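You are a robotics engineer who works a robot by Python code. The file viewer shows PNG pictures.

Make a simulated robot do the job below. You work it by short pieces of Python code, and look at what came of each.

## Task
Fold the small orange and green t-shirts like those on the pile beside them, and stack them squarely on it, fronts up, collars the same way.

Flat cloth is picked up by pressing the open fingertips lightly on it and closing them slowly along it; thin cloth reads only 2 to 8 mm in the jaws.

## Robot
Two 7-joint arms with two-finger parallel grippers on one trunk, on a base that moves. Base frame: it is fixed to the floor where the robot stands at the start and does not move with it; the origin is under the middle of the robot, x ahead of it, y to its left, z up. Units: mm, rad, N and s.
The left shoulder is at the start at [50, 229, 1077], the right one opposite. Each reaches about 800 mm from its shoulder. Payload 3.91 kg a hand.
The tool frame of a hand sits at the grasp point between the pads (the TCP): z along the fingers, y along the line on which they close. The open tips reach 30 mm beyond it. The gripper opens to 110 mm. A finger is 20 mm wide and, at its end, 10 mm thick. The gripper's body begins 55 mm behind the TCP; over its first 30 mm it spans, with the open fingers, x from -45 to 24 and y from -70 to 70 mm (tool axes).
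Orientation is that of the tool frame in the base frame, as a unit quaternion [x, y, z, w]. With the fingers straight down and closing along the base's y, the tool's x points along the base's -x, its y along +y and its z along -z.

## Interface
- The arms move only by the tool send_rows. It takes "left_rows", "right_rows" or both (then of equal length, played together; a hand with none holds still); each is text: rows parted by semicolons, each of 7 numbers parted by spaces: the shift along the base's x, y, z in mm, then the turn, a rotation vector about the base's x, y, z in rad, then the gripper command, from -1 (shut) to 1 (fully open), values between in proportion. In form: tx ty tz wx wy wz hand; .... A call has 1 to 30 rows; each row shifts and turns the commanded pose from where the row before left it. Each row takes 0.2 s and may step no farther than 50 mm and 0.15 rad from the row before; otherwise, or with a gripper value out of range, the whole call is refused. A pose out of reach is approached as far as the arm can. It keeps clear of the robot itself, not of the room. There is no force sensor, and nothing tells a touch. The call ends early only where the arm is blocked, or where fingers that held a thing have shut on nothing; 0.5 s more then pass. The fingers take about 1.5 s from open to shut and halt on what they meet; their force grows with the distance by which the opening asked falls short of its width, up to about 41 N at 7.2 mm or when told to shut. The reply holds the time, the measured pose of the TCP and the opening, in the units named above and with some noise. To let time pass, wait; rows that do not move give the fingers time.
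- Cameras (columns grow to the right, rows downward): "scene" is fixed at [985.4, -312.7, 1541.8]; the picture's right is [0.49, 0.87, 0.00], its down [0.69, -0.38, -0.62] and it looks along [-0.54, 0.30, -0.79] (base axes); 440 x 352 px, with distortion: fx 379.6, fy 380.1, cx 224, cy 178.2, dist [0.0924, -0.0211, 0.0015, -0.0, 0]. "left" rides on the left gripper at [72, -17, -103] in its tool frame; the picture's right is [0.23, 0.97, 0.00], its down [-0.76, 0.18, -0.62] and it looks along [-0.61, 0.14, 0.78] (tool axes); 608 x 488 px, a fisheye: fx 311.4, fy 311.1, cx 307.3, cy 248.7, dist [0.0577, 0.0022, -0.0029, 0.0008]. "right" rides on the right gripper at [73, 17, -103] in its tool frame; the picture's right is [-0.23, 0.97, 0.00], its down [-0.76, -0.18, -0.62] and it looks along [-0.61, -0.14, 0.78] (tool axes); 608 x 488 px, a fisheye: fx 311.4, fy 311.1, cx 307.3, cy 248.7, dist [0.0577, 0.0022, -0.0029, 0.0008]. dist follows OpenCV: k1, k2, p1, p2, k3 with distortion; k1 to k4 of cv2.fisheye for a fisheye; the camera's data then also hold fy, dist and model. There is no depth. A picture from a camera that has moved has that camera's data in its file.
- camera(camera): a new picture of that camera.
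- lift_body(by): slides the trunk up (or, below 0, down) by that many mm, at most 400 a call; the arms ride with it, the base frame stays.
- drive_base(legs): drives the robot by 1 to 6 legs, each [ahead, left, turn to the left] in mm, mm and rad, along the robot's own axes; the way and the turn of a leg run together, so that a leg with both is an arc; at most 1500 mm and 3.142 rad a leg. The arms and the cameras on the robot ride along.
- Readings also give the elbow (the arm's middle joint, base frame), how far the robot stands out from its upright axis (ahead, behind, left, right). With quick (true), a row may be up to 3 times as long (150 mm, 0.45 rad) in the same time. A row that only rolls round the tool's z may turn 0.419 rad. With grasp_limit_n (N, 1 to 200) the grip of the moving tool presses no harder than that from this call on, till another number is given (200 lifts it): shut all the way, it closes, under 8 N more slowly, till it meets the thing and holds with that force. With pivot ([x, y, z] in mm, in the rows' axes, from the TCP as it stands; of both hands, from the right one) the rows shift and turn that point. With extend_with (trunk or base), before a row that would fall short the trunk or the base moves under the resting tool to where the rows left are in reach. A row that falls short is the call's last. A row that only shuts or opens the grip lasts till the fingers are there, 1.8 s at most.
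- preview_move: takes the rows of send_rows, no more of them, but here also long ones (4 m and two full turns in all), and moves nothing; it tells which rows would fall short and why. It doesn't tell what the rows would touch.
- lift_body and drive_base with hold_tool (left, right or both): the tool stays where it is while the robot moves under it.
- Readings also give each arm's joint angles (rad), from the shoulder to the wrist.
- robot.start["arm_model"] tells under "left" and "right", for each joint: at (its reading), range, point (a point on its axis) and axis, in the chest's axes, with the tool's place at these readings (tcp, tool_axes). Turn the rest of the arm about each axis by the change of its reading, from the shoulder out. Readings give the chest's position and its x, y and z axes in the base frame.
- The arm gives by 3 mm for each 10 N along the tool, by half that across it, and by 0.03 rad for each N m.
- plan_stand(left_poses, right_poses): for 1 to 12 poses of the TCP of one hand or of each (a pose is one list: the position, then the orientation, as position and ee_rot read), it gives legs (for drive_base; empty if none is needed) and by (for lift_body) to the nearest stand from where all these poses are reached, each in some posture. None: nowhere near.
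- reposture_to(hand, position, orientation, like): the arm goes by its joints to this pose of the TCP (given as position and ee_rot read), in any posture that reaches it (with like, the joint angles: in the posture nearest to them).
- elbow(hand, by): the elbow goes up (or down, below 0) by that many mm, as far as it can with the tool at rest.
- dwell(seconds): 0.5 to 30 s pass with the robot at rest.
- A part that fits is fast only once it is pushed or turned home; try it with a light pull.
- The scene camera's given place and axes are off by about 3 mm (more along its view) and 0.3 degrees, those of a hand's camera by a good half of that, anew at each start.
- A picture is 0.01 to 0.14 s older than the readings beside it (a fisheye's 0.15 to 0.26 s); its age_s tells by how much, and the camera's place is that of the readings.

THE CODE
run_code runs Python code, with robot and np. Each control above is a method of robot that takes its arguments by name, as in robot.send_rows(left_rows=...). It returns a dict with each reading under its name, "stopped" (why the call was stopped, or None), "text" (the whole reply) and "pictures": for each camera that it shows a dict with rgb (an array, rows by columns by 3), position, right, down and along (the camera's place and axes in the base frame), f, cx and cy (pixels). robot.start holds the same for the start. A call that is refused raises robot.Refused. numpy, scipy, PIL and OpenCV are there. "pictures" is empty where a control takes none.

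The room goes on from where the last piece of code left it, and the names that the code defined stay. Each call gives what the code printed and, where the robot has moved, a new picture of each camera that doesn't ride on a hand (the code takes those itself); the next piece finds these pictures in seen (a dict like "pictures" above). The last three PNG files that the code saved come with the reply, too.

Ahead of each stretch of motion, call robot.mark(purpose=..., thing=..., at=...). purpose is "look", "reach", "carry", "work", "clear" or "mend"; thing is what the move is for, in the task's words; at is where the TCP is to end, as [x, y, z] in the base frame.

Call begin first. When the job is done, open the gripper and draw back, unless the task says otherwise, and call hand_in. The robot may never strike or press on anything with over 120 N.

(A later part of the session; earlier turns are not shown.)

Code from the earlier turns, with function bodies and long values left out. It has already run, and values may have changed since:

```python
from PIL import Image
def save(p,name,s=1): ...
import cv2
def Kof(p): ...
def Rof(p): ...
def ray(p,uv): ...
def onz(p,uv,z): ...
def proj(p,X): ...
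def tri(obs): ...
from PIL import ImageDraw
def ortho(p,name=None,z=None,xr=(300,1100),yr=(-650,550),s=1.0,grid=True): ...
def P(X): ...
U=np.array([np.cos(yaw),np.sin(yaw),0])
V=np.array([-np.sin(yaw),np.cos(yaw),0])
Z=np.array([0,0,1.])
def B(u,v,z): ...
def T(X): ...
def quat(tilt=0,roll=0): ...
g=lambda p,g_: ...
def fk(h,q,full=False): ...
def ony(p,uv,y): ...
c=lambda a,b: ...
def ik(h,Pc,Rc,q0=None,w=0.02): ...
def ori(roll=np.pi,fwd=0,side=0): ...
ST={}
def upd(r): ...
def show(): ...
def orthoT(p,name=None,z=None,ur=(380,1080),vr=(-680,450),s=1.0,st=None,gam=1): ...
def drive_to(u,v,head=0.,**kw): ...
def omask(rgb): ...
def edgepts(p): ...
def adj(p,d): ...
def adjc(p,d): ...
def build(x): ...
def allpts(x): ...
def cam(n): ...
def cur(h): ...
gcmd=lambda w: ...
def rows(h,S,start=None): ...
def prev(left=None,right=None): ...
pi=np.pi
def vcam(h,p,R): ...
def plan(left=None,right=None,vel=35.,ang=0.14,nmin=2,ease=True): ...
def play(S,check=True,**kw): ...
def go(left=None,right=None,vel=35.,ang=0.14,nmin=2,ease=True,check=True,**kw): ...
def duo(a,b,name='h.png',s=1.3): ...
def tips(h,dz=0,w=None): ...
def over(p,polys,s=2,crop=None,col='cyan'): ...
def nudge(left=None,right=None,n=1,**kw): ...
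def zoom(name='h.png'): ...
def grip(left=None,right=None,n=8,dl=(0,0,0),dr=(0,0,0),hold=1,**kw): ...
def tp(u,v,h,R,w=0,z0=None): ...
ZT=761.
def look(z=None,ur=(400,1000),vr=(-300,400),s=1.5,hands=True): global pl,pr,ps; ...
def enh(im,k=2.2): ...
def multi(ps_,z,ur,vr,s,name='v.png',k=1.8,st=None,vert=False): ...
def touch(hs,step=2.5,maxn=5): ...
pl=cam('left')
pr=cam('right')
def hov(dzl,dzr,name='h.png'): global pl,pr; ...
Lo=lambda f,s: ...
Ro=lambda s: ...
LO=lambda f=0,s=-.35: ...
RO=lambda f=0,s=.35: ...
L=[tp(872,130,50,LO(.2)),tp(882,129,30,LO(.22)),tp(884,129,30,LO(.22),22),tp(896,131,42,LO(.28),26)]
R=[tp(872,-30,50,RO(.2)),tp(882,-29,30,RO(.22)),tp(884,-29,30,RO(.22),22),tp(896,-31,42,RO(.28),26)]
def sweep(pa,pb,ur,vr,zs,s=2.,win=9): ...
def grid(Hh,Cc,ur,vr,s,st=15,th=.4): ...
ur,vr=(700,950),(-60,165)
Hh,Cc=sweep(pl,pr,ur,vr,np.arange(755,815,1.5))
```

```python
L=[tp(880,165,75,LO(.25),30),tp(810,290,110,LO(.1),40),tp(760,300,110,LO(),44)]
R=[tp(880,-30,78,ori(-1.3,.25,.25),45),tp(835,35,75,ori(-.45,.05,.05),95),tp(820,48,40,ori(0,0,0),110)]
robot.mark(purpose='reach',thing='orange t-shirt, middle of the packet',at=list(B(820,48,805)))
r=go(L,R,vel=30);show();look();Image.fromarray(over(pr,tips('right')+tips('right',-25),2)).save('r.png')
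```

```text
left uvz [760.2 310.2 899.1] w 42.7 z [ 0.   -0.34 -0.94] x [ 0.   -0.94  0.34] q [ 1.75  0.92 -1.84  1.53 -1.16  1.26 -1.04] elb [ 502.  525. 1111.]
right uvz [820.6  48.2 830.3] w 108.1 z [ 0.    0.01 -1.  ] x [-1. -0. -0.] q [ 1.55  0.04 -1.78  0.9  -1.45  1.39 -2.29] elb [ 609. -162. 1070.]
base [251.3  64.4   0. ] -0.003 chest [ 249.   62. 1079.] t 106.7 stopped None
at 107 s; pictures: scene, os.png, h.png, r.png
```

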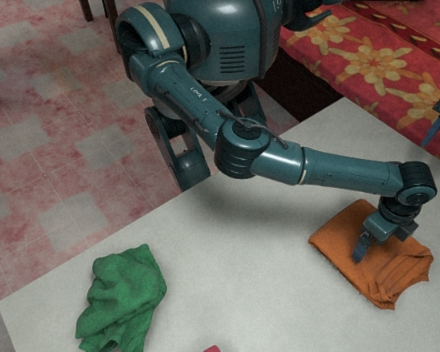

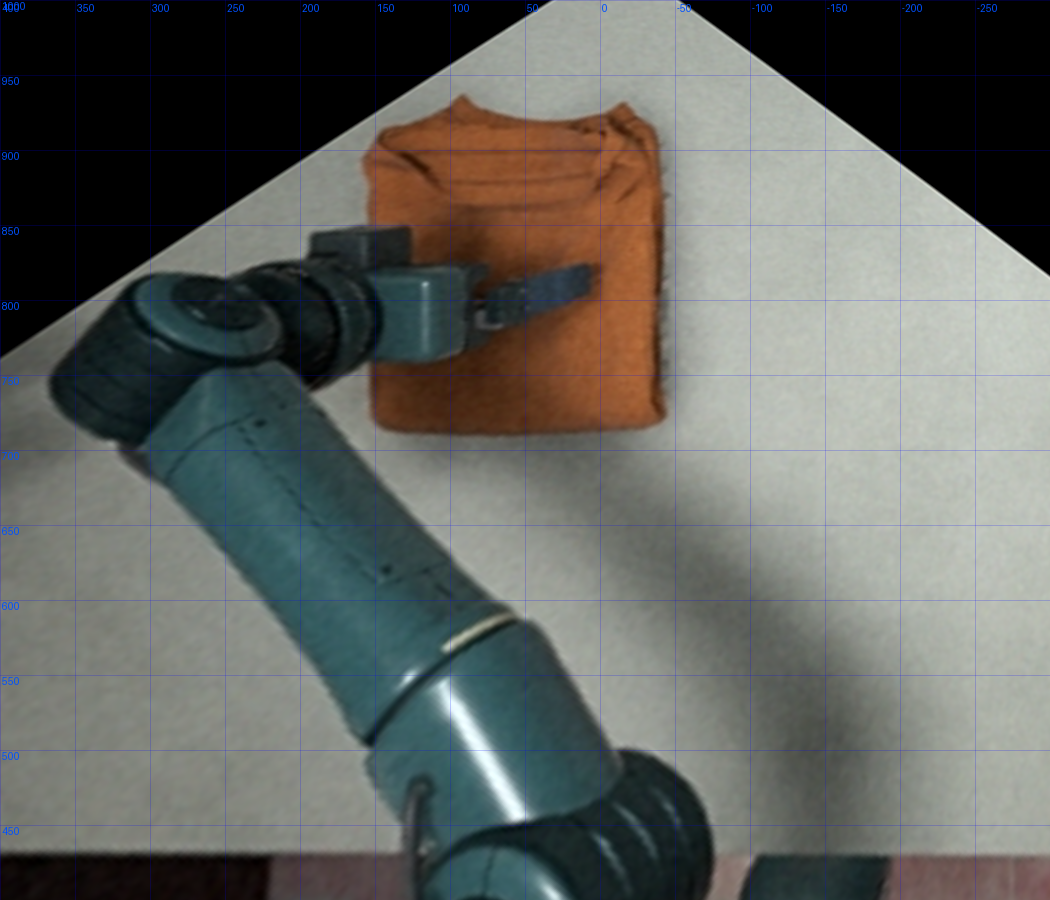

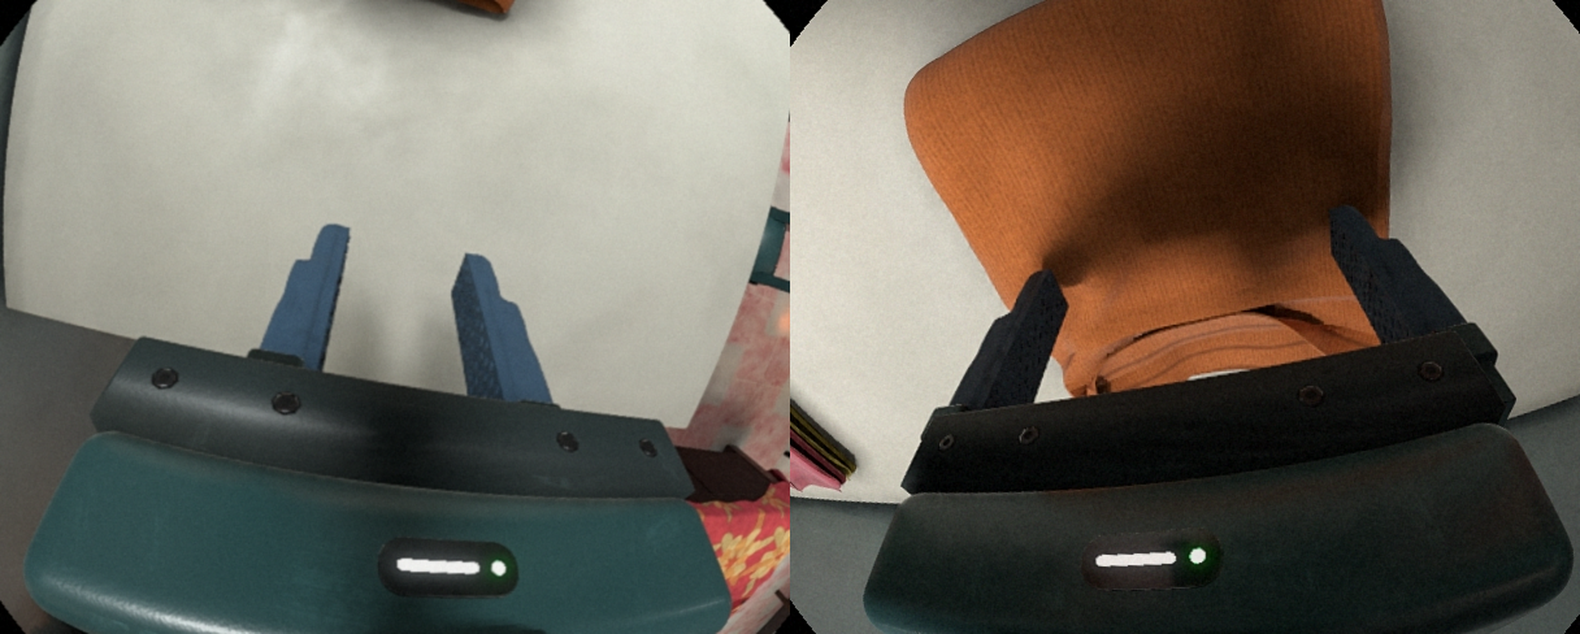

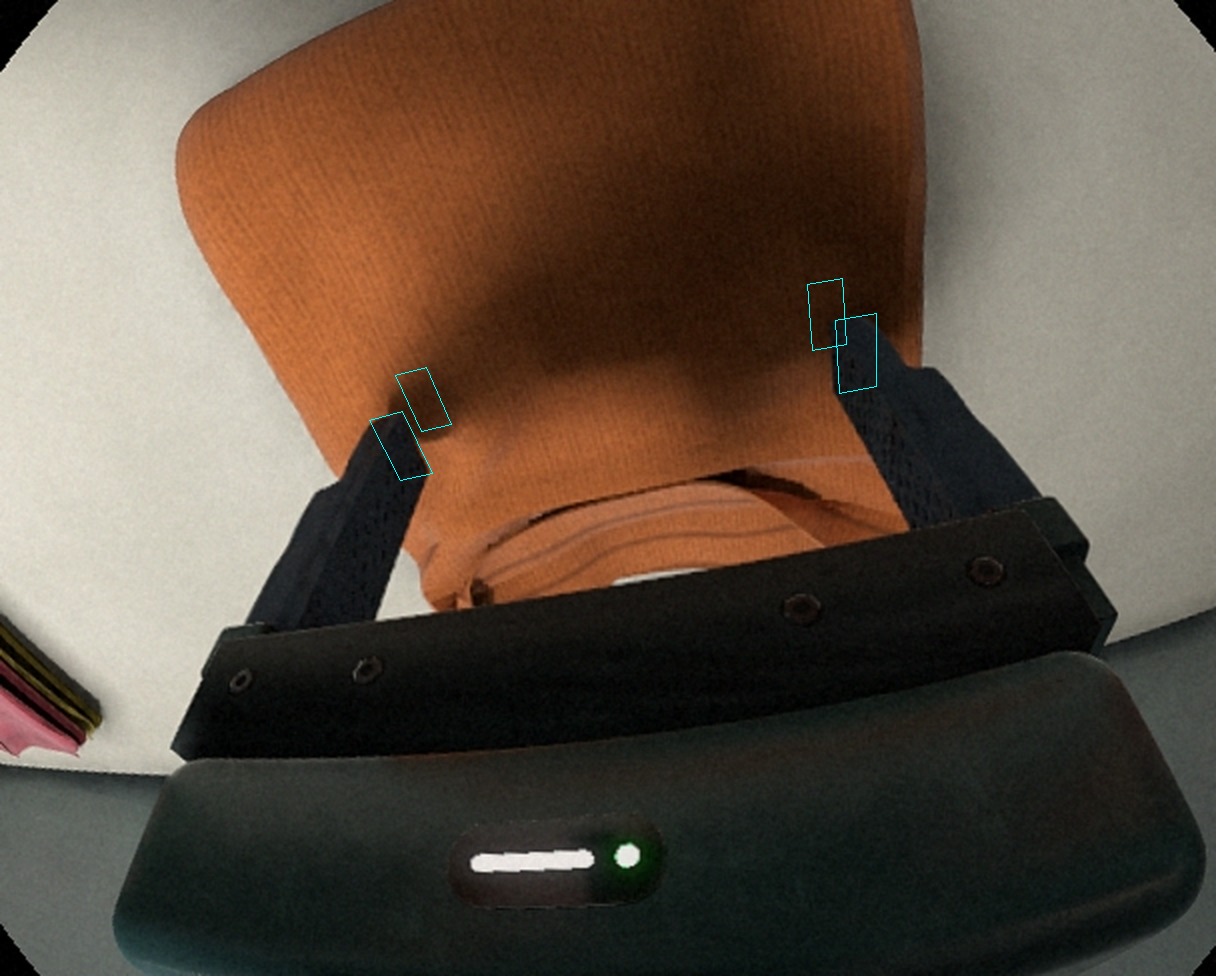

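```python
nudge(right=(0,-2,-24),n=3);print(ST['right_position'])
lag=touch(['right'],3);pr=cam('right');save(pr,'r.png',1.6)
```

```text
[804.6, 164.5, 807.0]
{'right': (804.8, 0.8)}
{'right': (803.4, 2.4)}
at 109 s; pictures: scene, r.png
```

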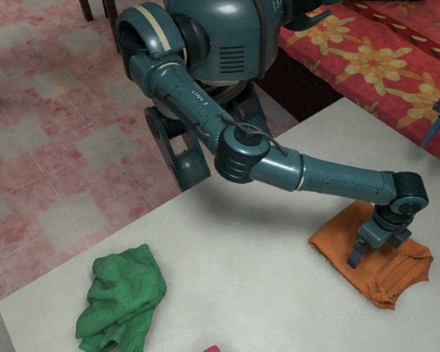

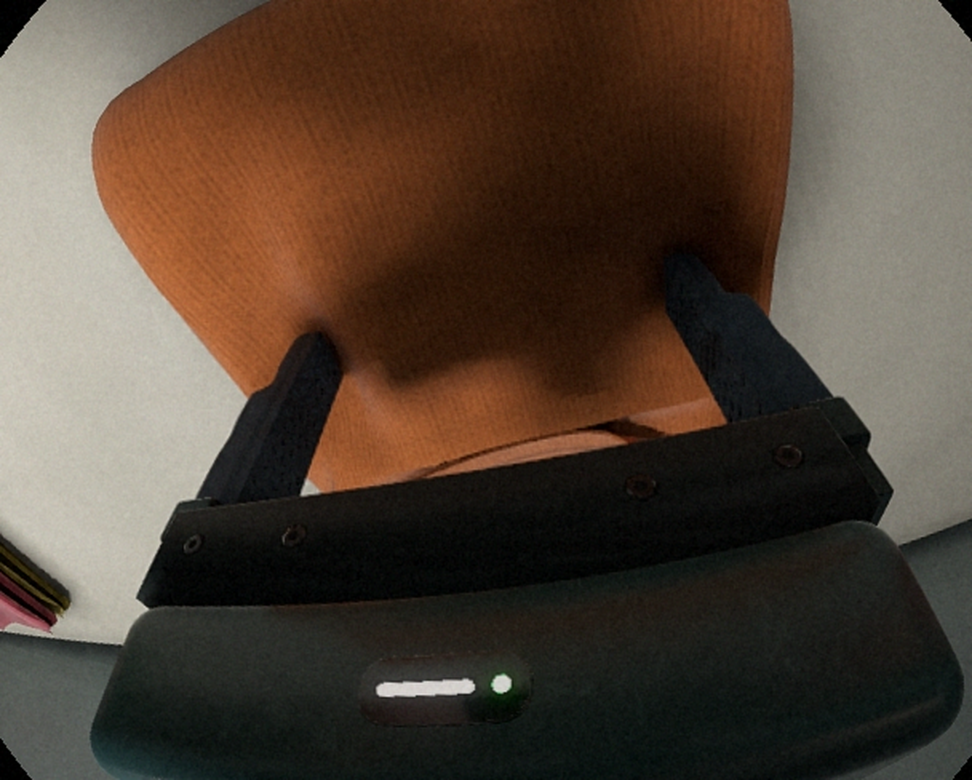

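```python
pa=pr
robot.mark(purpose='work',thing='orange t-shirt, turn the packet end for end',at=list(B(630,46,803)))
p_,R_=cur('right')
r=go(right=[(p_+[-32,0,1],ori(-.55),110)],ang=.09);show()
pr=cam('right');duo(pa,pr);ps=cam('scene');orthoT(ps,'os.png',z=775,ur=(500,1000),vr=(-200,300),s=1.6)
```

```text
left uvz [759.8 310.3 899. ] w 42.7 z [ 0.   -0.34 -0.94] x [ 0.   -0.94  0.34] q [ 1.75  0.92 -1.84  1.53 -1.16  1.26 -1.04] elb [ 502.  525. 1111.]
right uvz [787.8  46.2 803. ] w 108.1 z [ 0.  0. -1.] x [-0.85  0.52  0.  ] q [ 1.53  0.12 -1.82  1.1  -1.49  1.33 -1.62] elb [ 609. -185. 1063.]
base [251.3  64.4   0. ] -0.003 chest [ 249.   62. 1079.] t 112.2 stopped None
at 114 s; pictures: scene, h.png, os.png
```

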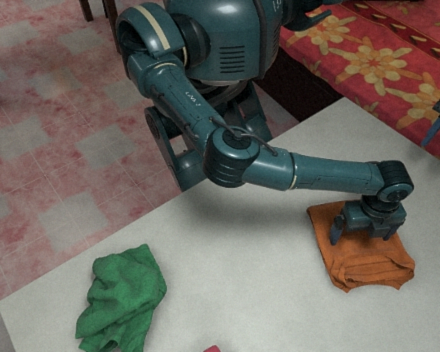

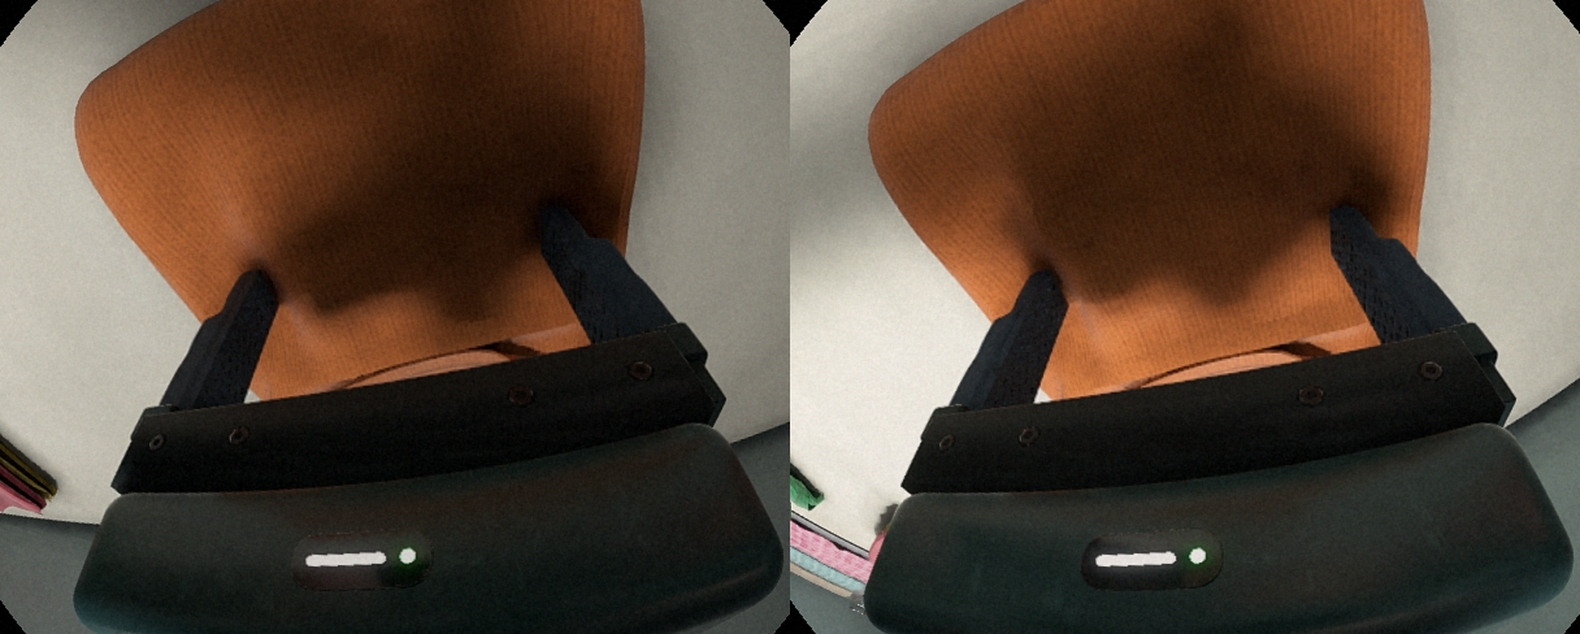

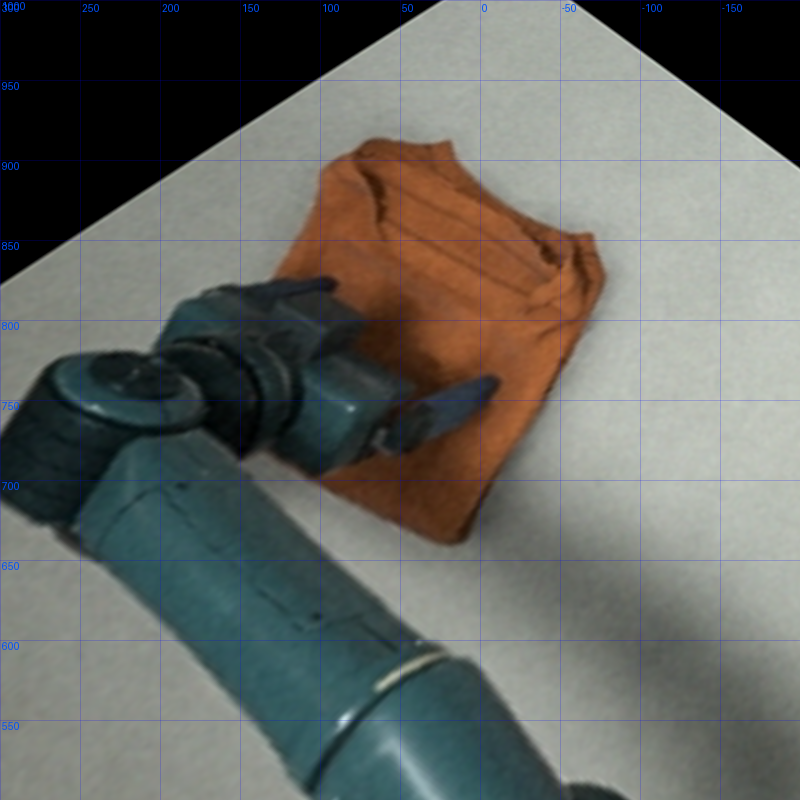

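```python
p_,R_=cur('right')
r=go(right=[([695,48,p_[2]-.5],ori(-1.85),110),([602,52,p_[2]-1],ori(-pi+.0001),110)],ang=.12);show()
pr=cam('right');duo(pa,pr);ps=cam('scene');orthoT(ps,'os.png',z=775,ur=(400,900),vr=(-200,300),s=1.6)
```

```text
left uvz [759.9 310.3 899.3] w 42.7 z [ 0.   -0.34 -0.94] x [ 0.   -0.94  0.34] q [ 1.76  0.92 -1.84  1.53 -1.16  1.26 -1.04] elb [ 502.  525. 1111.]
right uvz [603.5  52.  801.4] w 108.1 z [ 0.01 -0.   -1.  ] x [1.   0.   0.01] q [ 1.65  0.26 -1.94  1.92 -1.63  1.22  1.64] elb [ 602. -230. 1095.]
base [251.3  64.4   0. ] -0.003 chest [ 249.   62. 1079.] t 121.7 stopped None
at 123 s; pictures: scene, h.png, os.png
```

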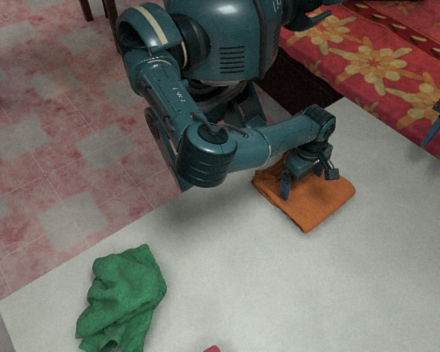

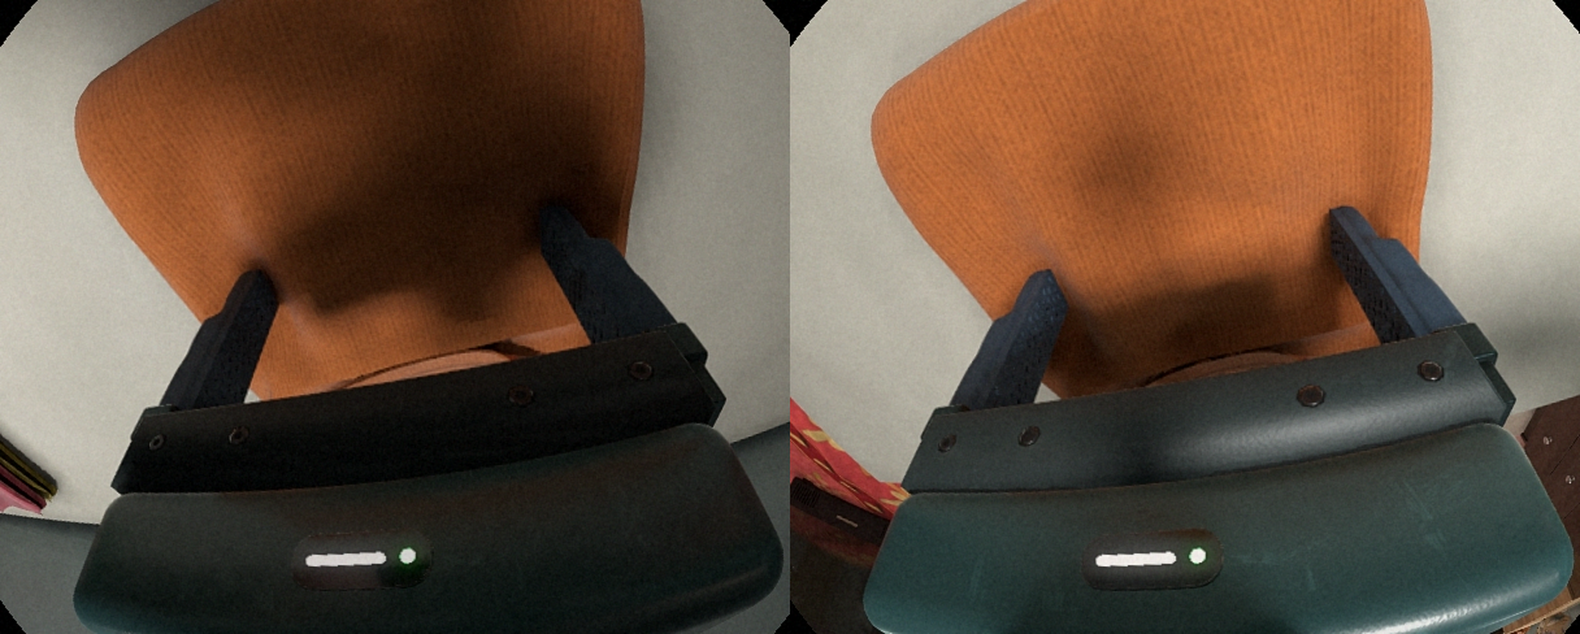

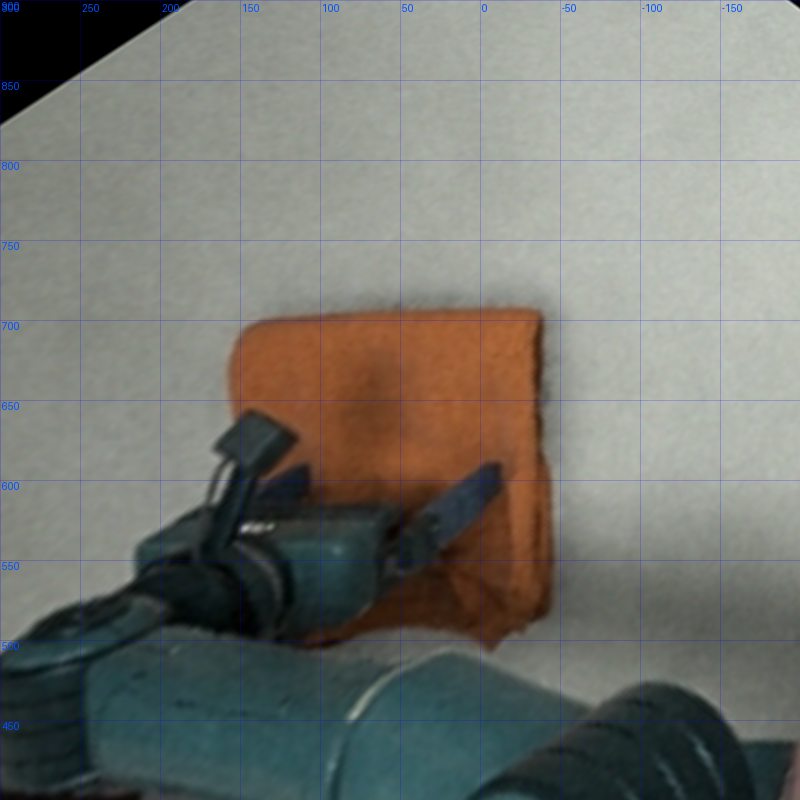

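```python
p_,R_=cur('right')
Ls=LO(-.6,-.3);Rs=RO(-.6,.3)
R=[(p_+[0,0,28],ori(-pi+.02),110),tp(650,10,85,ori(-2.4,-.25,.15),85),tp(700,-15,70,ori(-1.7,-.5,.28),60),tp(703,-15,34,Rs,56)]
L=[tp(757,295,110,LO(-.05),45),tp(735,240,105,LO(-.25),50),tp(712,150,75,LO(-.5,-.32),55),tp(699,124,34,Ls,56)]
print(prev(L,R))
robot.mark(purpose='reach',thing='orange t-shirt, crease',at=list(B(*R[-1][0])))
r=go(L,R,vel=[14,30,30,22]);show();look(z=775,ur=(400,900),vr=(-200,300))
```

```text
every row is in reach
left uvz [716.1 131.9 818.2] w 54.7 z [-0.56 -0.28 -0.78] x [ 0.09 -0.96  0.28] q [ 1.5   0.31 -1.86  1.08 -0.86  1.55 -0.92] elb [ 600.  368. 1053.]
right uvz [718.5 -23.3 816.6] w 56.6 z [-0.56  0.27 -0.78] x [0.08 0.96 0.27] q [ 1.37  0.35 -1.59  1.06 -1.08  1.68 -0.87] elb [ 590. -254. 1018.]
base [251.3  64.4   0. ] -0.003 chest [ 249.   62. 1078.] t 130.2 stopped None
at 130 s; pictures: scene, os.png, h.png
```

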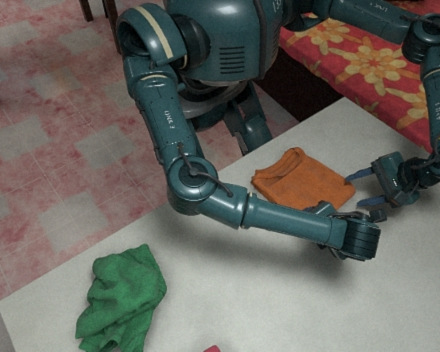

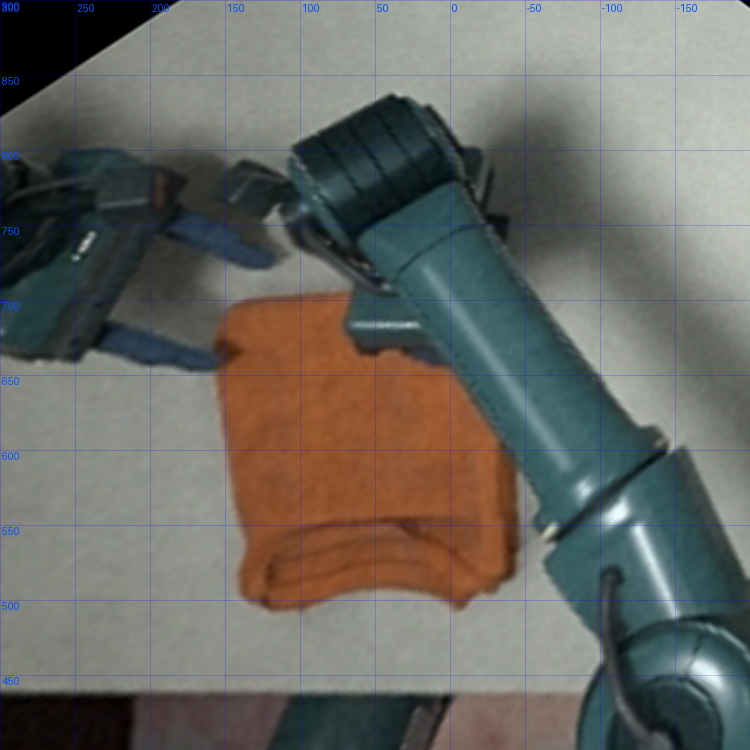

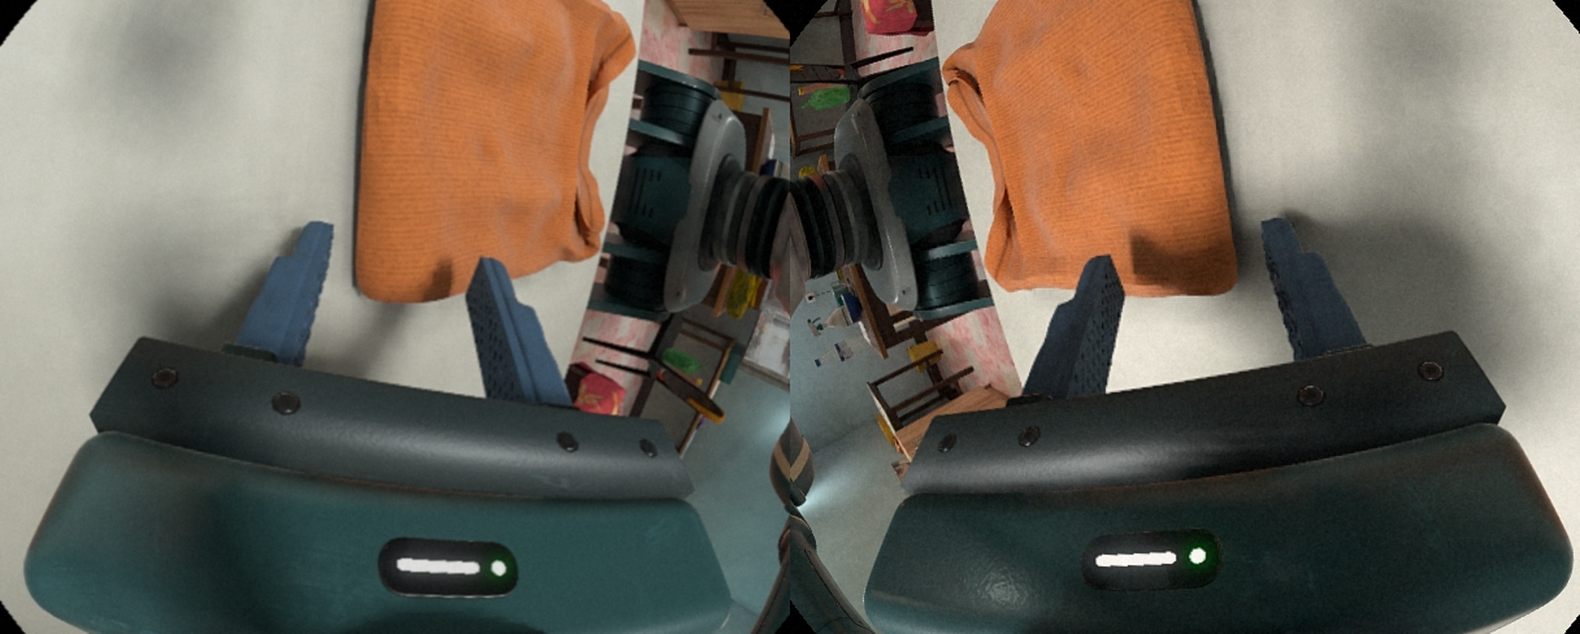

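```python
nudge(left=(0,0,-9),right=(0,2,-8),n=2);print(ST['left_position'],ST['right_position'])
lag=touch(['left','right'],2.5)
nudge(left=(-30,0,lag['left']-.3),right=(-30,0,lag['right']-.3),n=4);show()
pl=cam('left');pr=cam('right');Image.fromarray(np.hstack([over(pl,[],3,(180,80,480,300)),over(pr,[],3,(130,80,430,300))])).save('h.png')
```

```text
[689.1, 234.6, 809.4] [713.7, 83.1, 808.8]
{'left': (807.2, 0.3), 'right': (808.6, 2.3)}
{'left': (804.4, 0), 'right': (808.6, 2.3)}
{'left': (804.3, 2.4), 'right': (808.7, 2.3)}
left uvz [685.6 132.4 804.2] w 54.7 z [-0.55 -0.28 -0.79] x [ 0.08 -0.96  0.28] q [ 1.51  0.38 -1.9   1.25 -0.86  1.44 -0.86] elb [ 594.  388. 1054.]
right uvz [687.9 -22.1 808.2] w 56.5 z [-0.56  0.27 -0.78] x [0.09 0.96 0.27] q [ 1.35  0.43 -1.59  1.25 -1.09  1.61 -0.78] elb [ 581. -278. 1012.]
base [251.2  64.4   0. ] -0.003 chest [ 249.   62. 1077.] t 133.8 stopped None
at 134 s; pictures: scene, h.png
```

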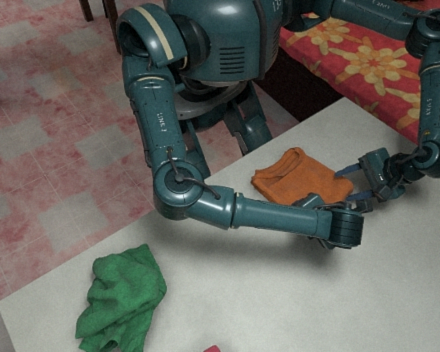

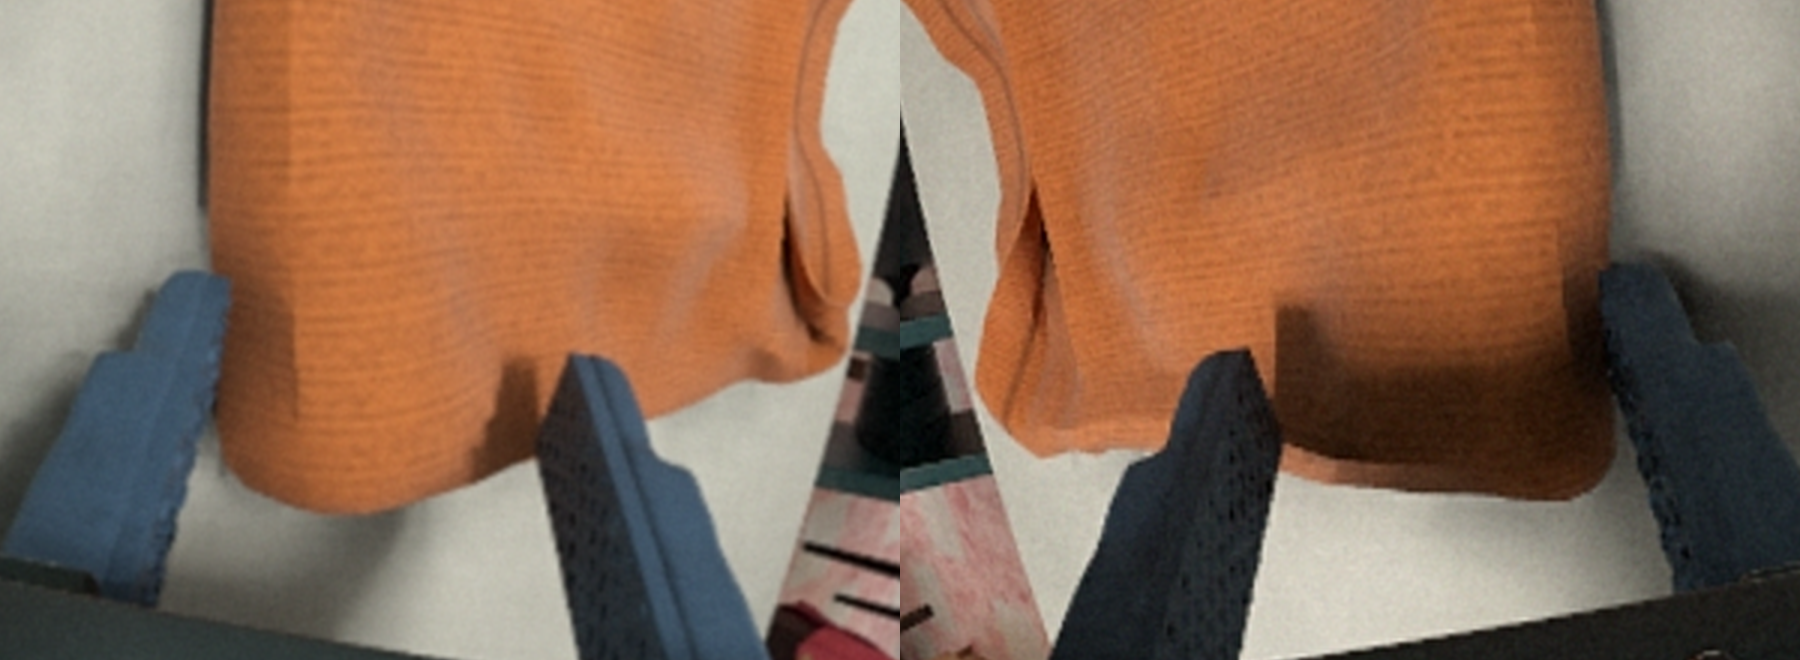

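```python
L=[tp(669,124,7.2,LO(-.25,-.3),42)];R=[tp(671,-14,11.3,RO(-.25,.3),42)]
r=go(L,R,vel=4,ang=.08,nmin=5);show()
def zz(name='h.png'):
    global pl,pr
    pl=cam('left');pr=cam('right');Image.fromarray(np.hstack([over(pl,[],3,(180,80,480,300)),over(pr,[],3,(130,80,430,300))])).save(name)
zz('h1.png')
r=grip(0,0,n=8,dl=(-14,0,3),dr=(-14,0,3),hold=2);show();zz()
```

```text
left uvz [677.1 132.5 796.2] w 42.2 z [-0.24 -0.3  -0.92] x [ 0.04 -0.95  0.3 ] q [ 1.61  0.52 -1.96  1.62 -1.14  1.07 -0.65] elb [ 578.  429. 1081.]
right uvz [678.4 -22.8 800.6] w 39.6 z [-0.24  0.29 -0.92] x [0.04 0.95 0.29] q [ 1.38  0.6  -1.63  1.63 -1.36  1.29 -0.61] elb [ 561. -325. 1027.]
base [251.3  64.4   0. ] -0.003 chest [ 249.   62. 1079.] t 135.5 stopped None
left uvz [663.7 133.2 799.5] w 8.2 z [-0.24 -0.3  -0.92] x [ 0.04 -0.95  0.3 ] q [ 1.62  0.55 -1.97  1.69 -1.16  1.05 -0.61] elb [ 575.  435. 1084.]
right uvz [664.7 -21.9 802.8] w 8.2 z [-0.24  0.29 -0.92] x [0.04 0.95 0.29] q [ 1.38  0.62 -1.64  1.7  -1.37  1.28 -0.56] elb [ 557. -331. 1028.]
base [251.3  64.4   0. ] -0.003 chest [ 249.   62. 1079.] t 138.1 stopped None
at 138 s; pictures: scene, h1.png, h.png
```

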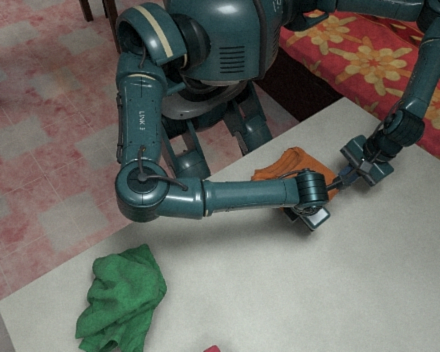

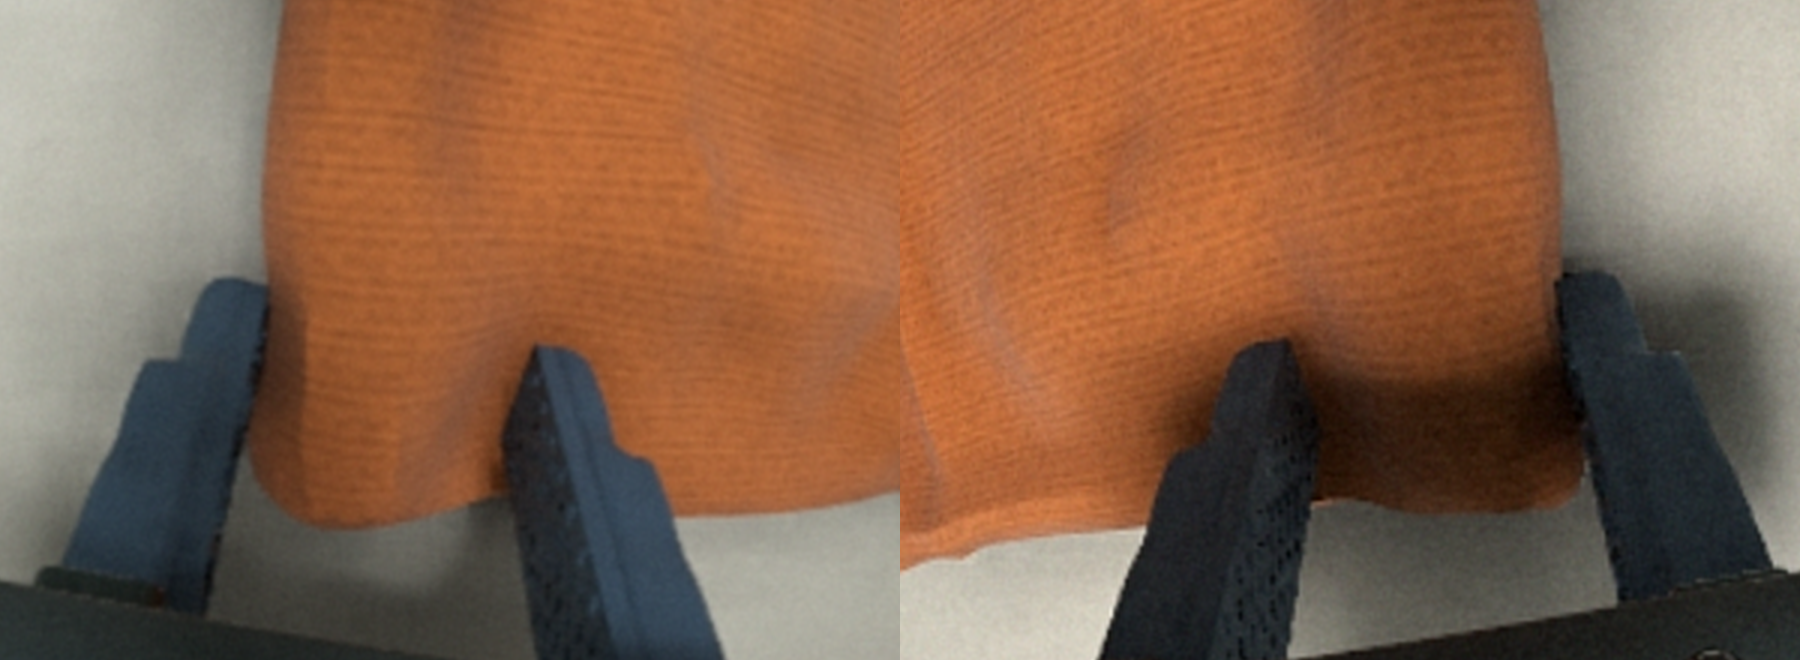

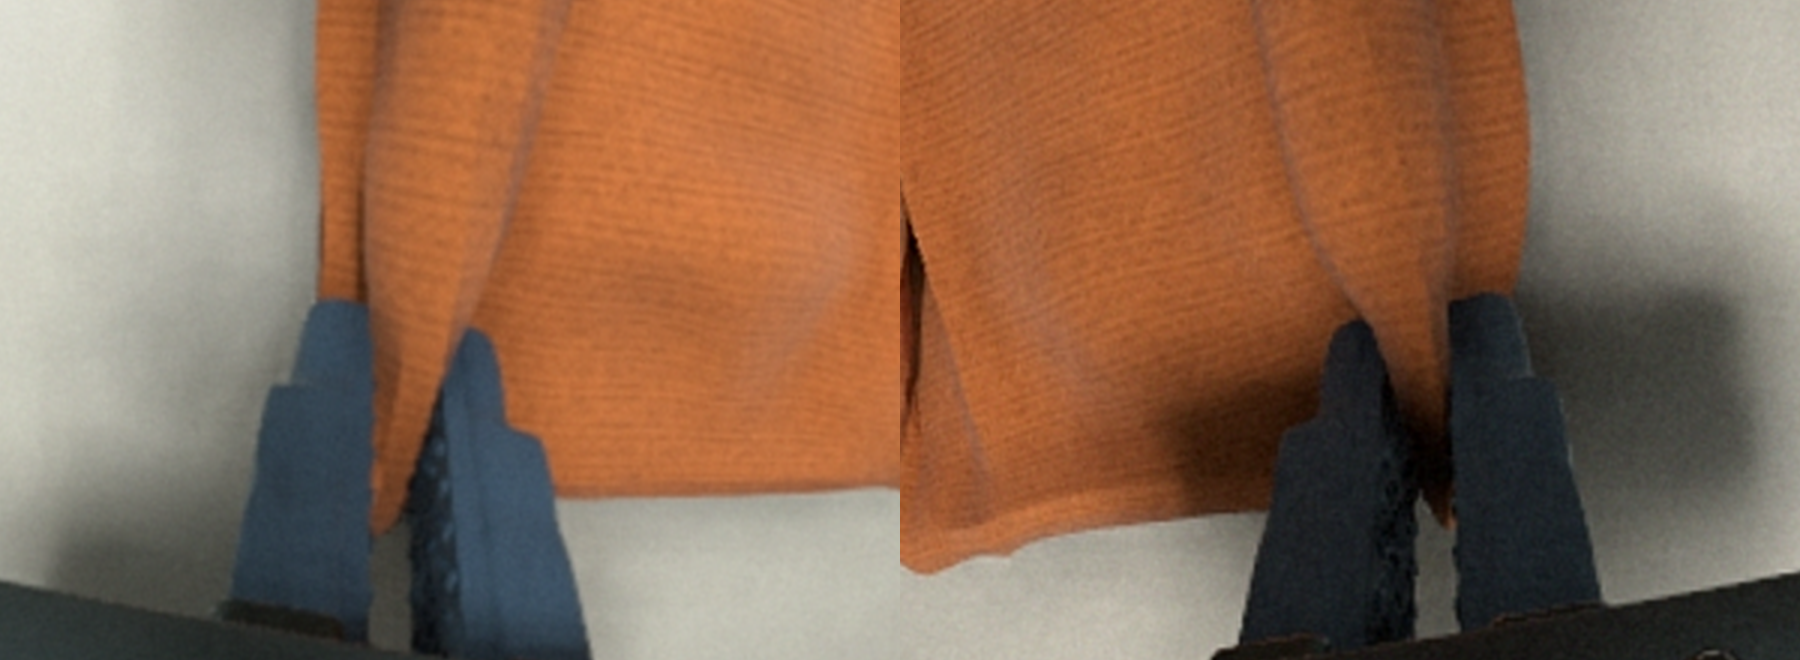

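```python
L=[tp(655,124,70,LO(-.2,-.3)),tp(645,125,180,LO(0,-.3)),tp(650,126,290,LO(.25,-.3))]
R=[tp(656,-14,74,RO(-.2,.3)),tp(646,-15,184,RO(0,.3)),tp(651,-16,294,RO(.25,.3))]
robot.mark(purpose='carry',thing='orange t-shirt',at=list(B(*R[-1][0])))
r=go(L,R,vel=22);show()
ps=cam('scene');pl=cam('left');pr=cam('right');duo(pl,pr);save(ps,'s.png',3)
```

```text
left uvz [ 642.3  134.3 1078.2] w 8.0 z [ 0.24 -0.29 -0.93] x [-0.04 -0.96  0.29] q [ 2.24  0.69 -1.72  2.01 -1.15  1.26 -0.26] elb [ 500.  472. 1231.]
right uvz [ 643.9  -24.4 1083.1] w 7.8 z [ 0.24  0.29 -0.93] x [-0.03  0.96  0.29] q [ 1.94  0.72 -1.36  2.   -1.29  1.51 -0.21] elb [ 527. -356. 1169.]
base [251.3  64.4   0. ] -0.003 chest [ 249.   62. 1077.] t 141.2 stopped None
at 142 s; pictures: scene, h.png, s.png
```

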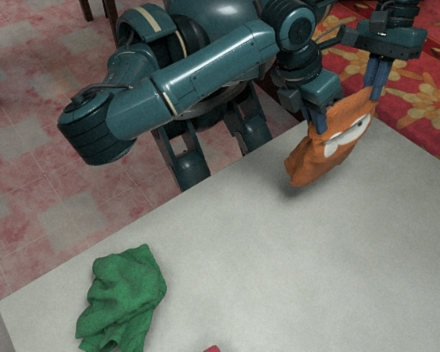

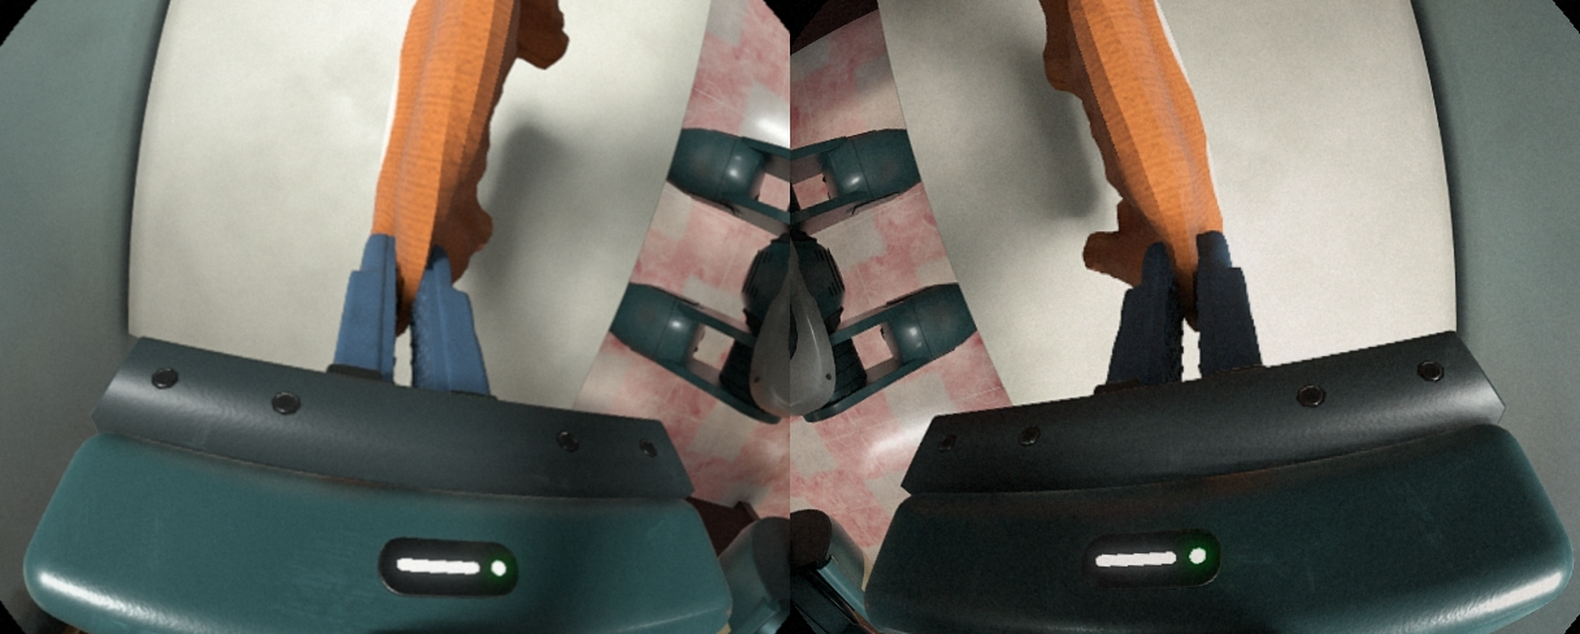

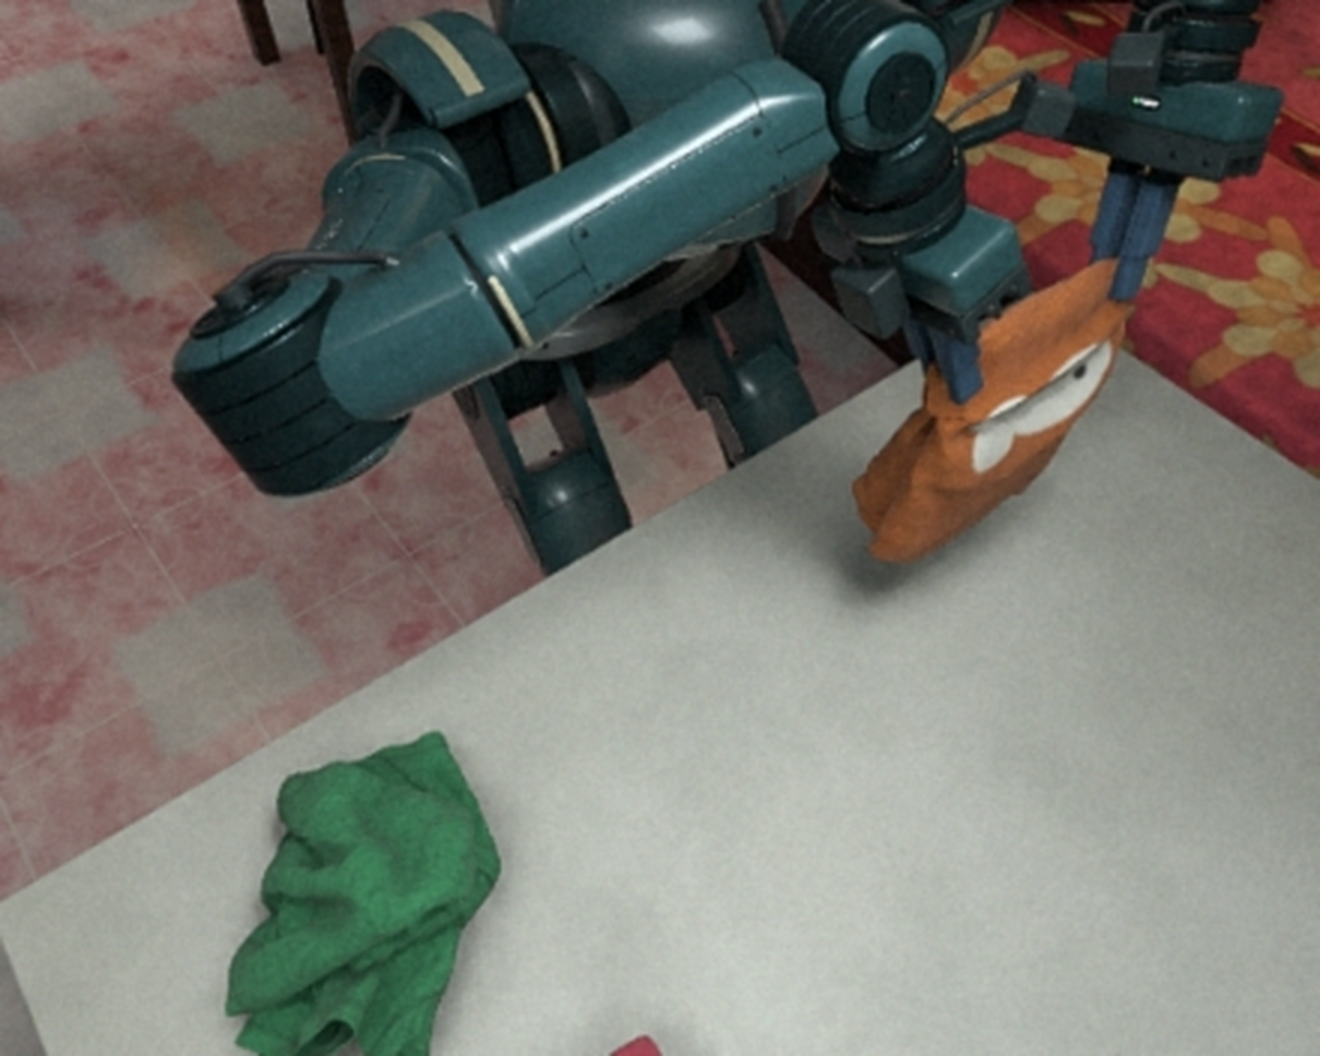

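```python
def onu(p,uv,u):
    d=ray(p,uv);o=np.array(p['position']);return T(o+d*((u-o@U)/(d@U))[:,None])
def onv(p,uv,v):
    d=ray(p,uv);o=np.array(p['position']);return T(o+d*((v-o@V)/(d@V))[:,None])
for u in(645,660): print(onu(ps,np.array([[885,562],[920,558],[1020,492],[1112,260],[985,325],[855,490],[985,450],[1085,370]])/3,u).round().tolist())
def vortho(p,u,vr,zr,s,name=None):
    H=int((zr[1]-zr[0])*s);W=int((vr[1]-vr[0])*s)
    zs=zr[1]-(np.arange(H)+.5)/s;vs=vr[0]+(np.arange(W)+.5)/s
    X=u*U+np.tile(vs,H)[:,None]*V+np.repeat(zs,W)[:,None]*Z
    uv=proj(p,X).astype(np.float32).reshape(H,W,2);I=Image.fromarray(enh(cv2.remap(p['rgb'],uv[...,0],uv[...,1],cv2.INTER_CUBIC),1.5));d=ImageDraw.Draw(I,'RGBA')
    for z in range(int(np.ceil(zr[0]/50))*50,zr[1],50): d.line([(0,(zr[1]-z)*s),(W,(zr[1]-z)*s)],fill=(0,0,255,60));d.text((2,(zr[1]-z)*s),str(z),fill=(0,80,255,255))
    for v in range(int(np.ceil(vr[0]/50))*50,vr[1],50): d.line([((v-vr[0])*s,0),((v-vr[0])*s,H)],fill=(0,0,255,60));d.text(((v-vr[0])*s+2,2),str(v),fill=(0,80,255,255))
    if name: I.save(name)
    return np.array(I)
vortho(ps,660,(-120,200),(760,1120),2.5,'v.png')
Image.fromarray(enh(np.hstack([over(pl,[],3,(250,0,500,270)),over(pr,[],3,(150,0,400,270))]),1.6)).save('h.png')
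```

```text
[[645.0, -33.0, 883.0], [645.0, 10.0, 852.0], [645.0, 121.0, 849.0], [645.0, 123.0, 1075.0], [645.0, 5.0, 1086.0], [645.0, -83.0, 1000.0], [645.0, 50.0, 946.0], [645.0, 146.0, 966.0]]
[[660.0, -55.0, 917.0], [660.0, -14.0, 888.0], [660.0, 91.0, 885.0], [660.0, 93.0, 1099.0], [660.0, -19.0, 1110.0], [660.0, -102.0, 1028.0], [660.0, 24.0, 977.0], [660.0, 115.0, 996.0]]
at 142 s; pictures: v.png, h.png
```

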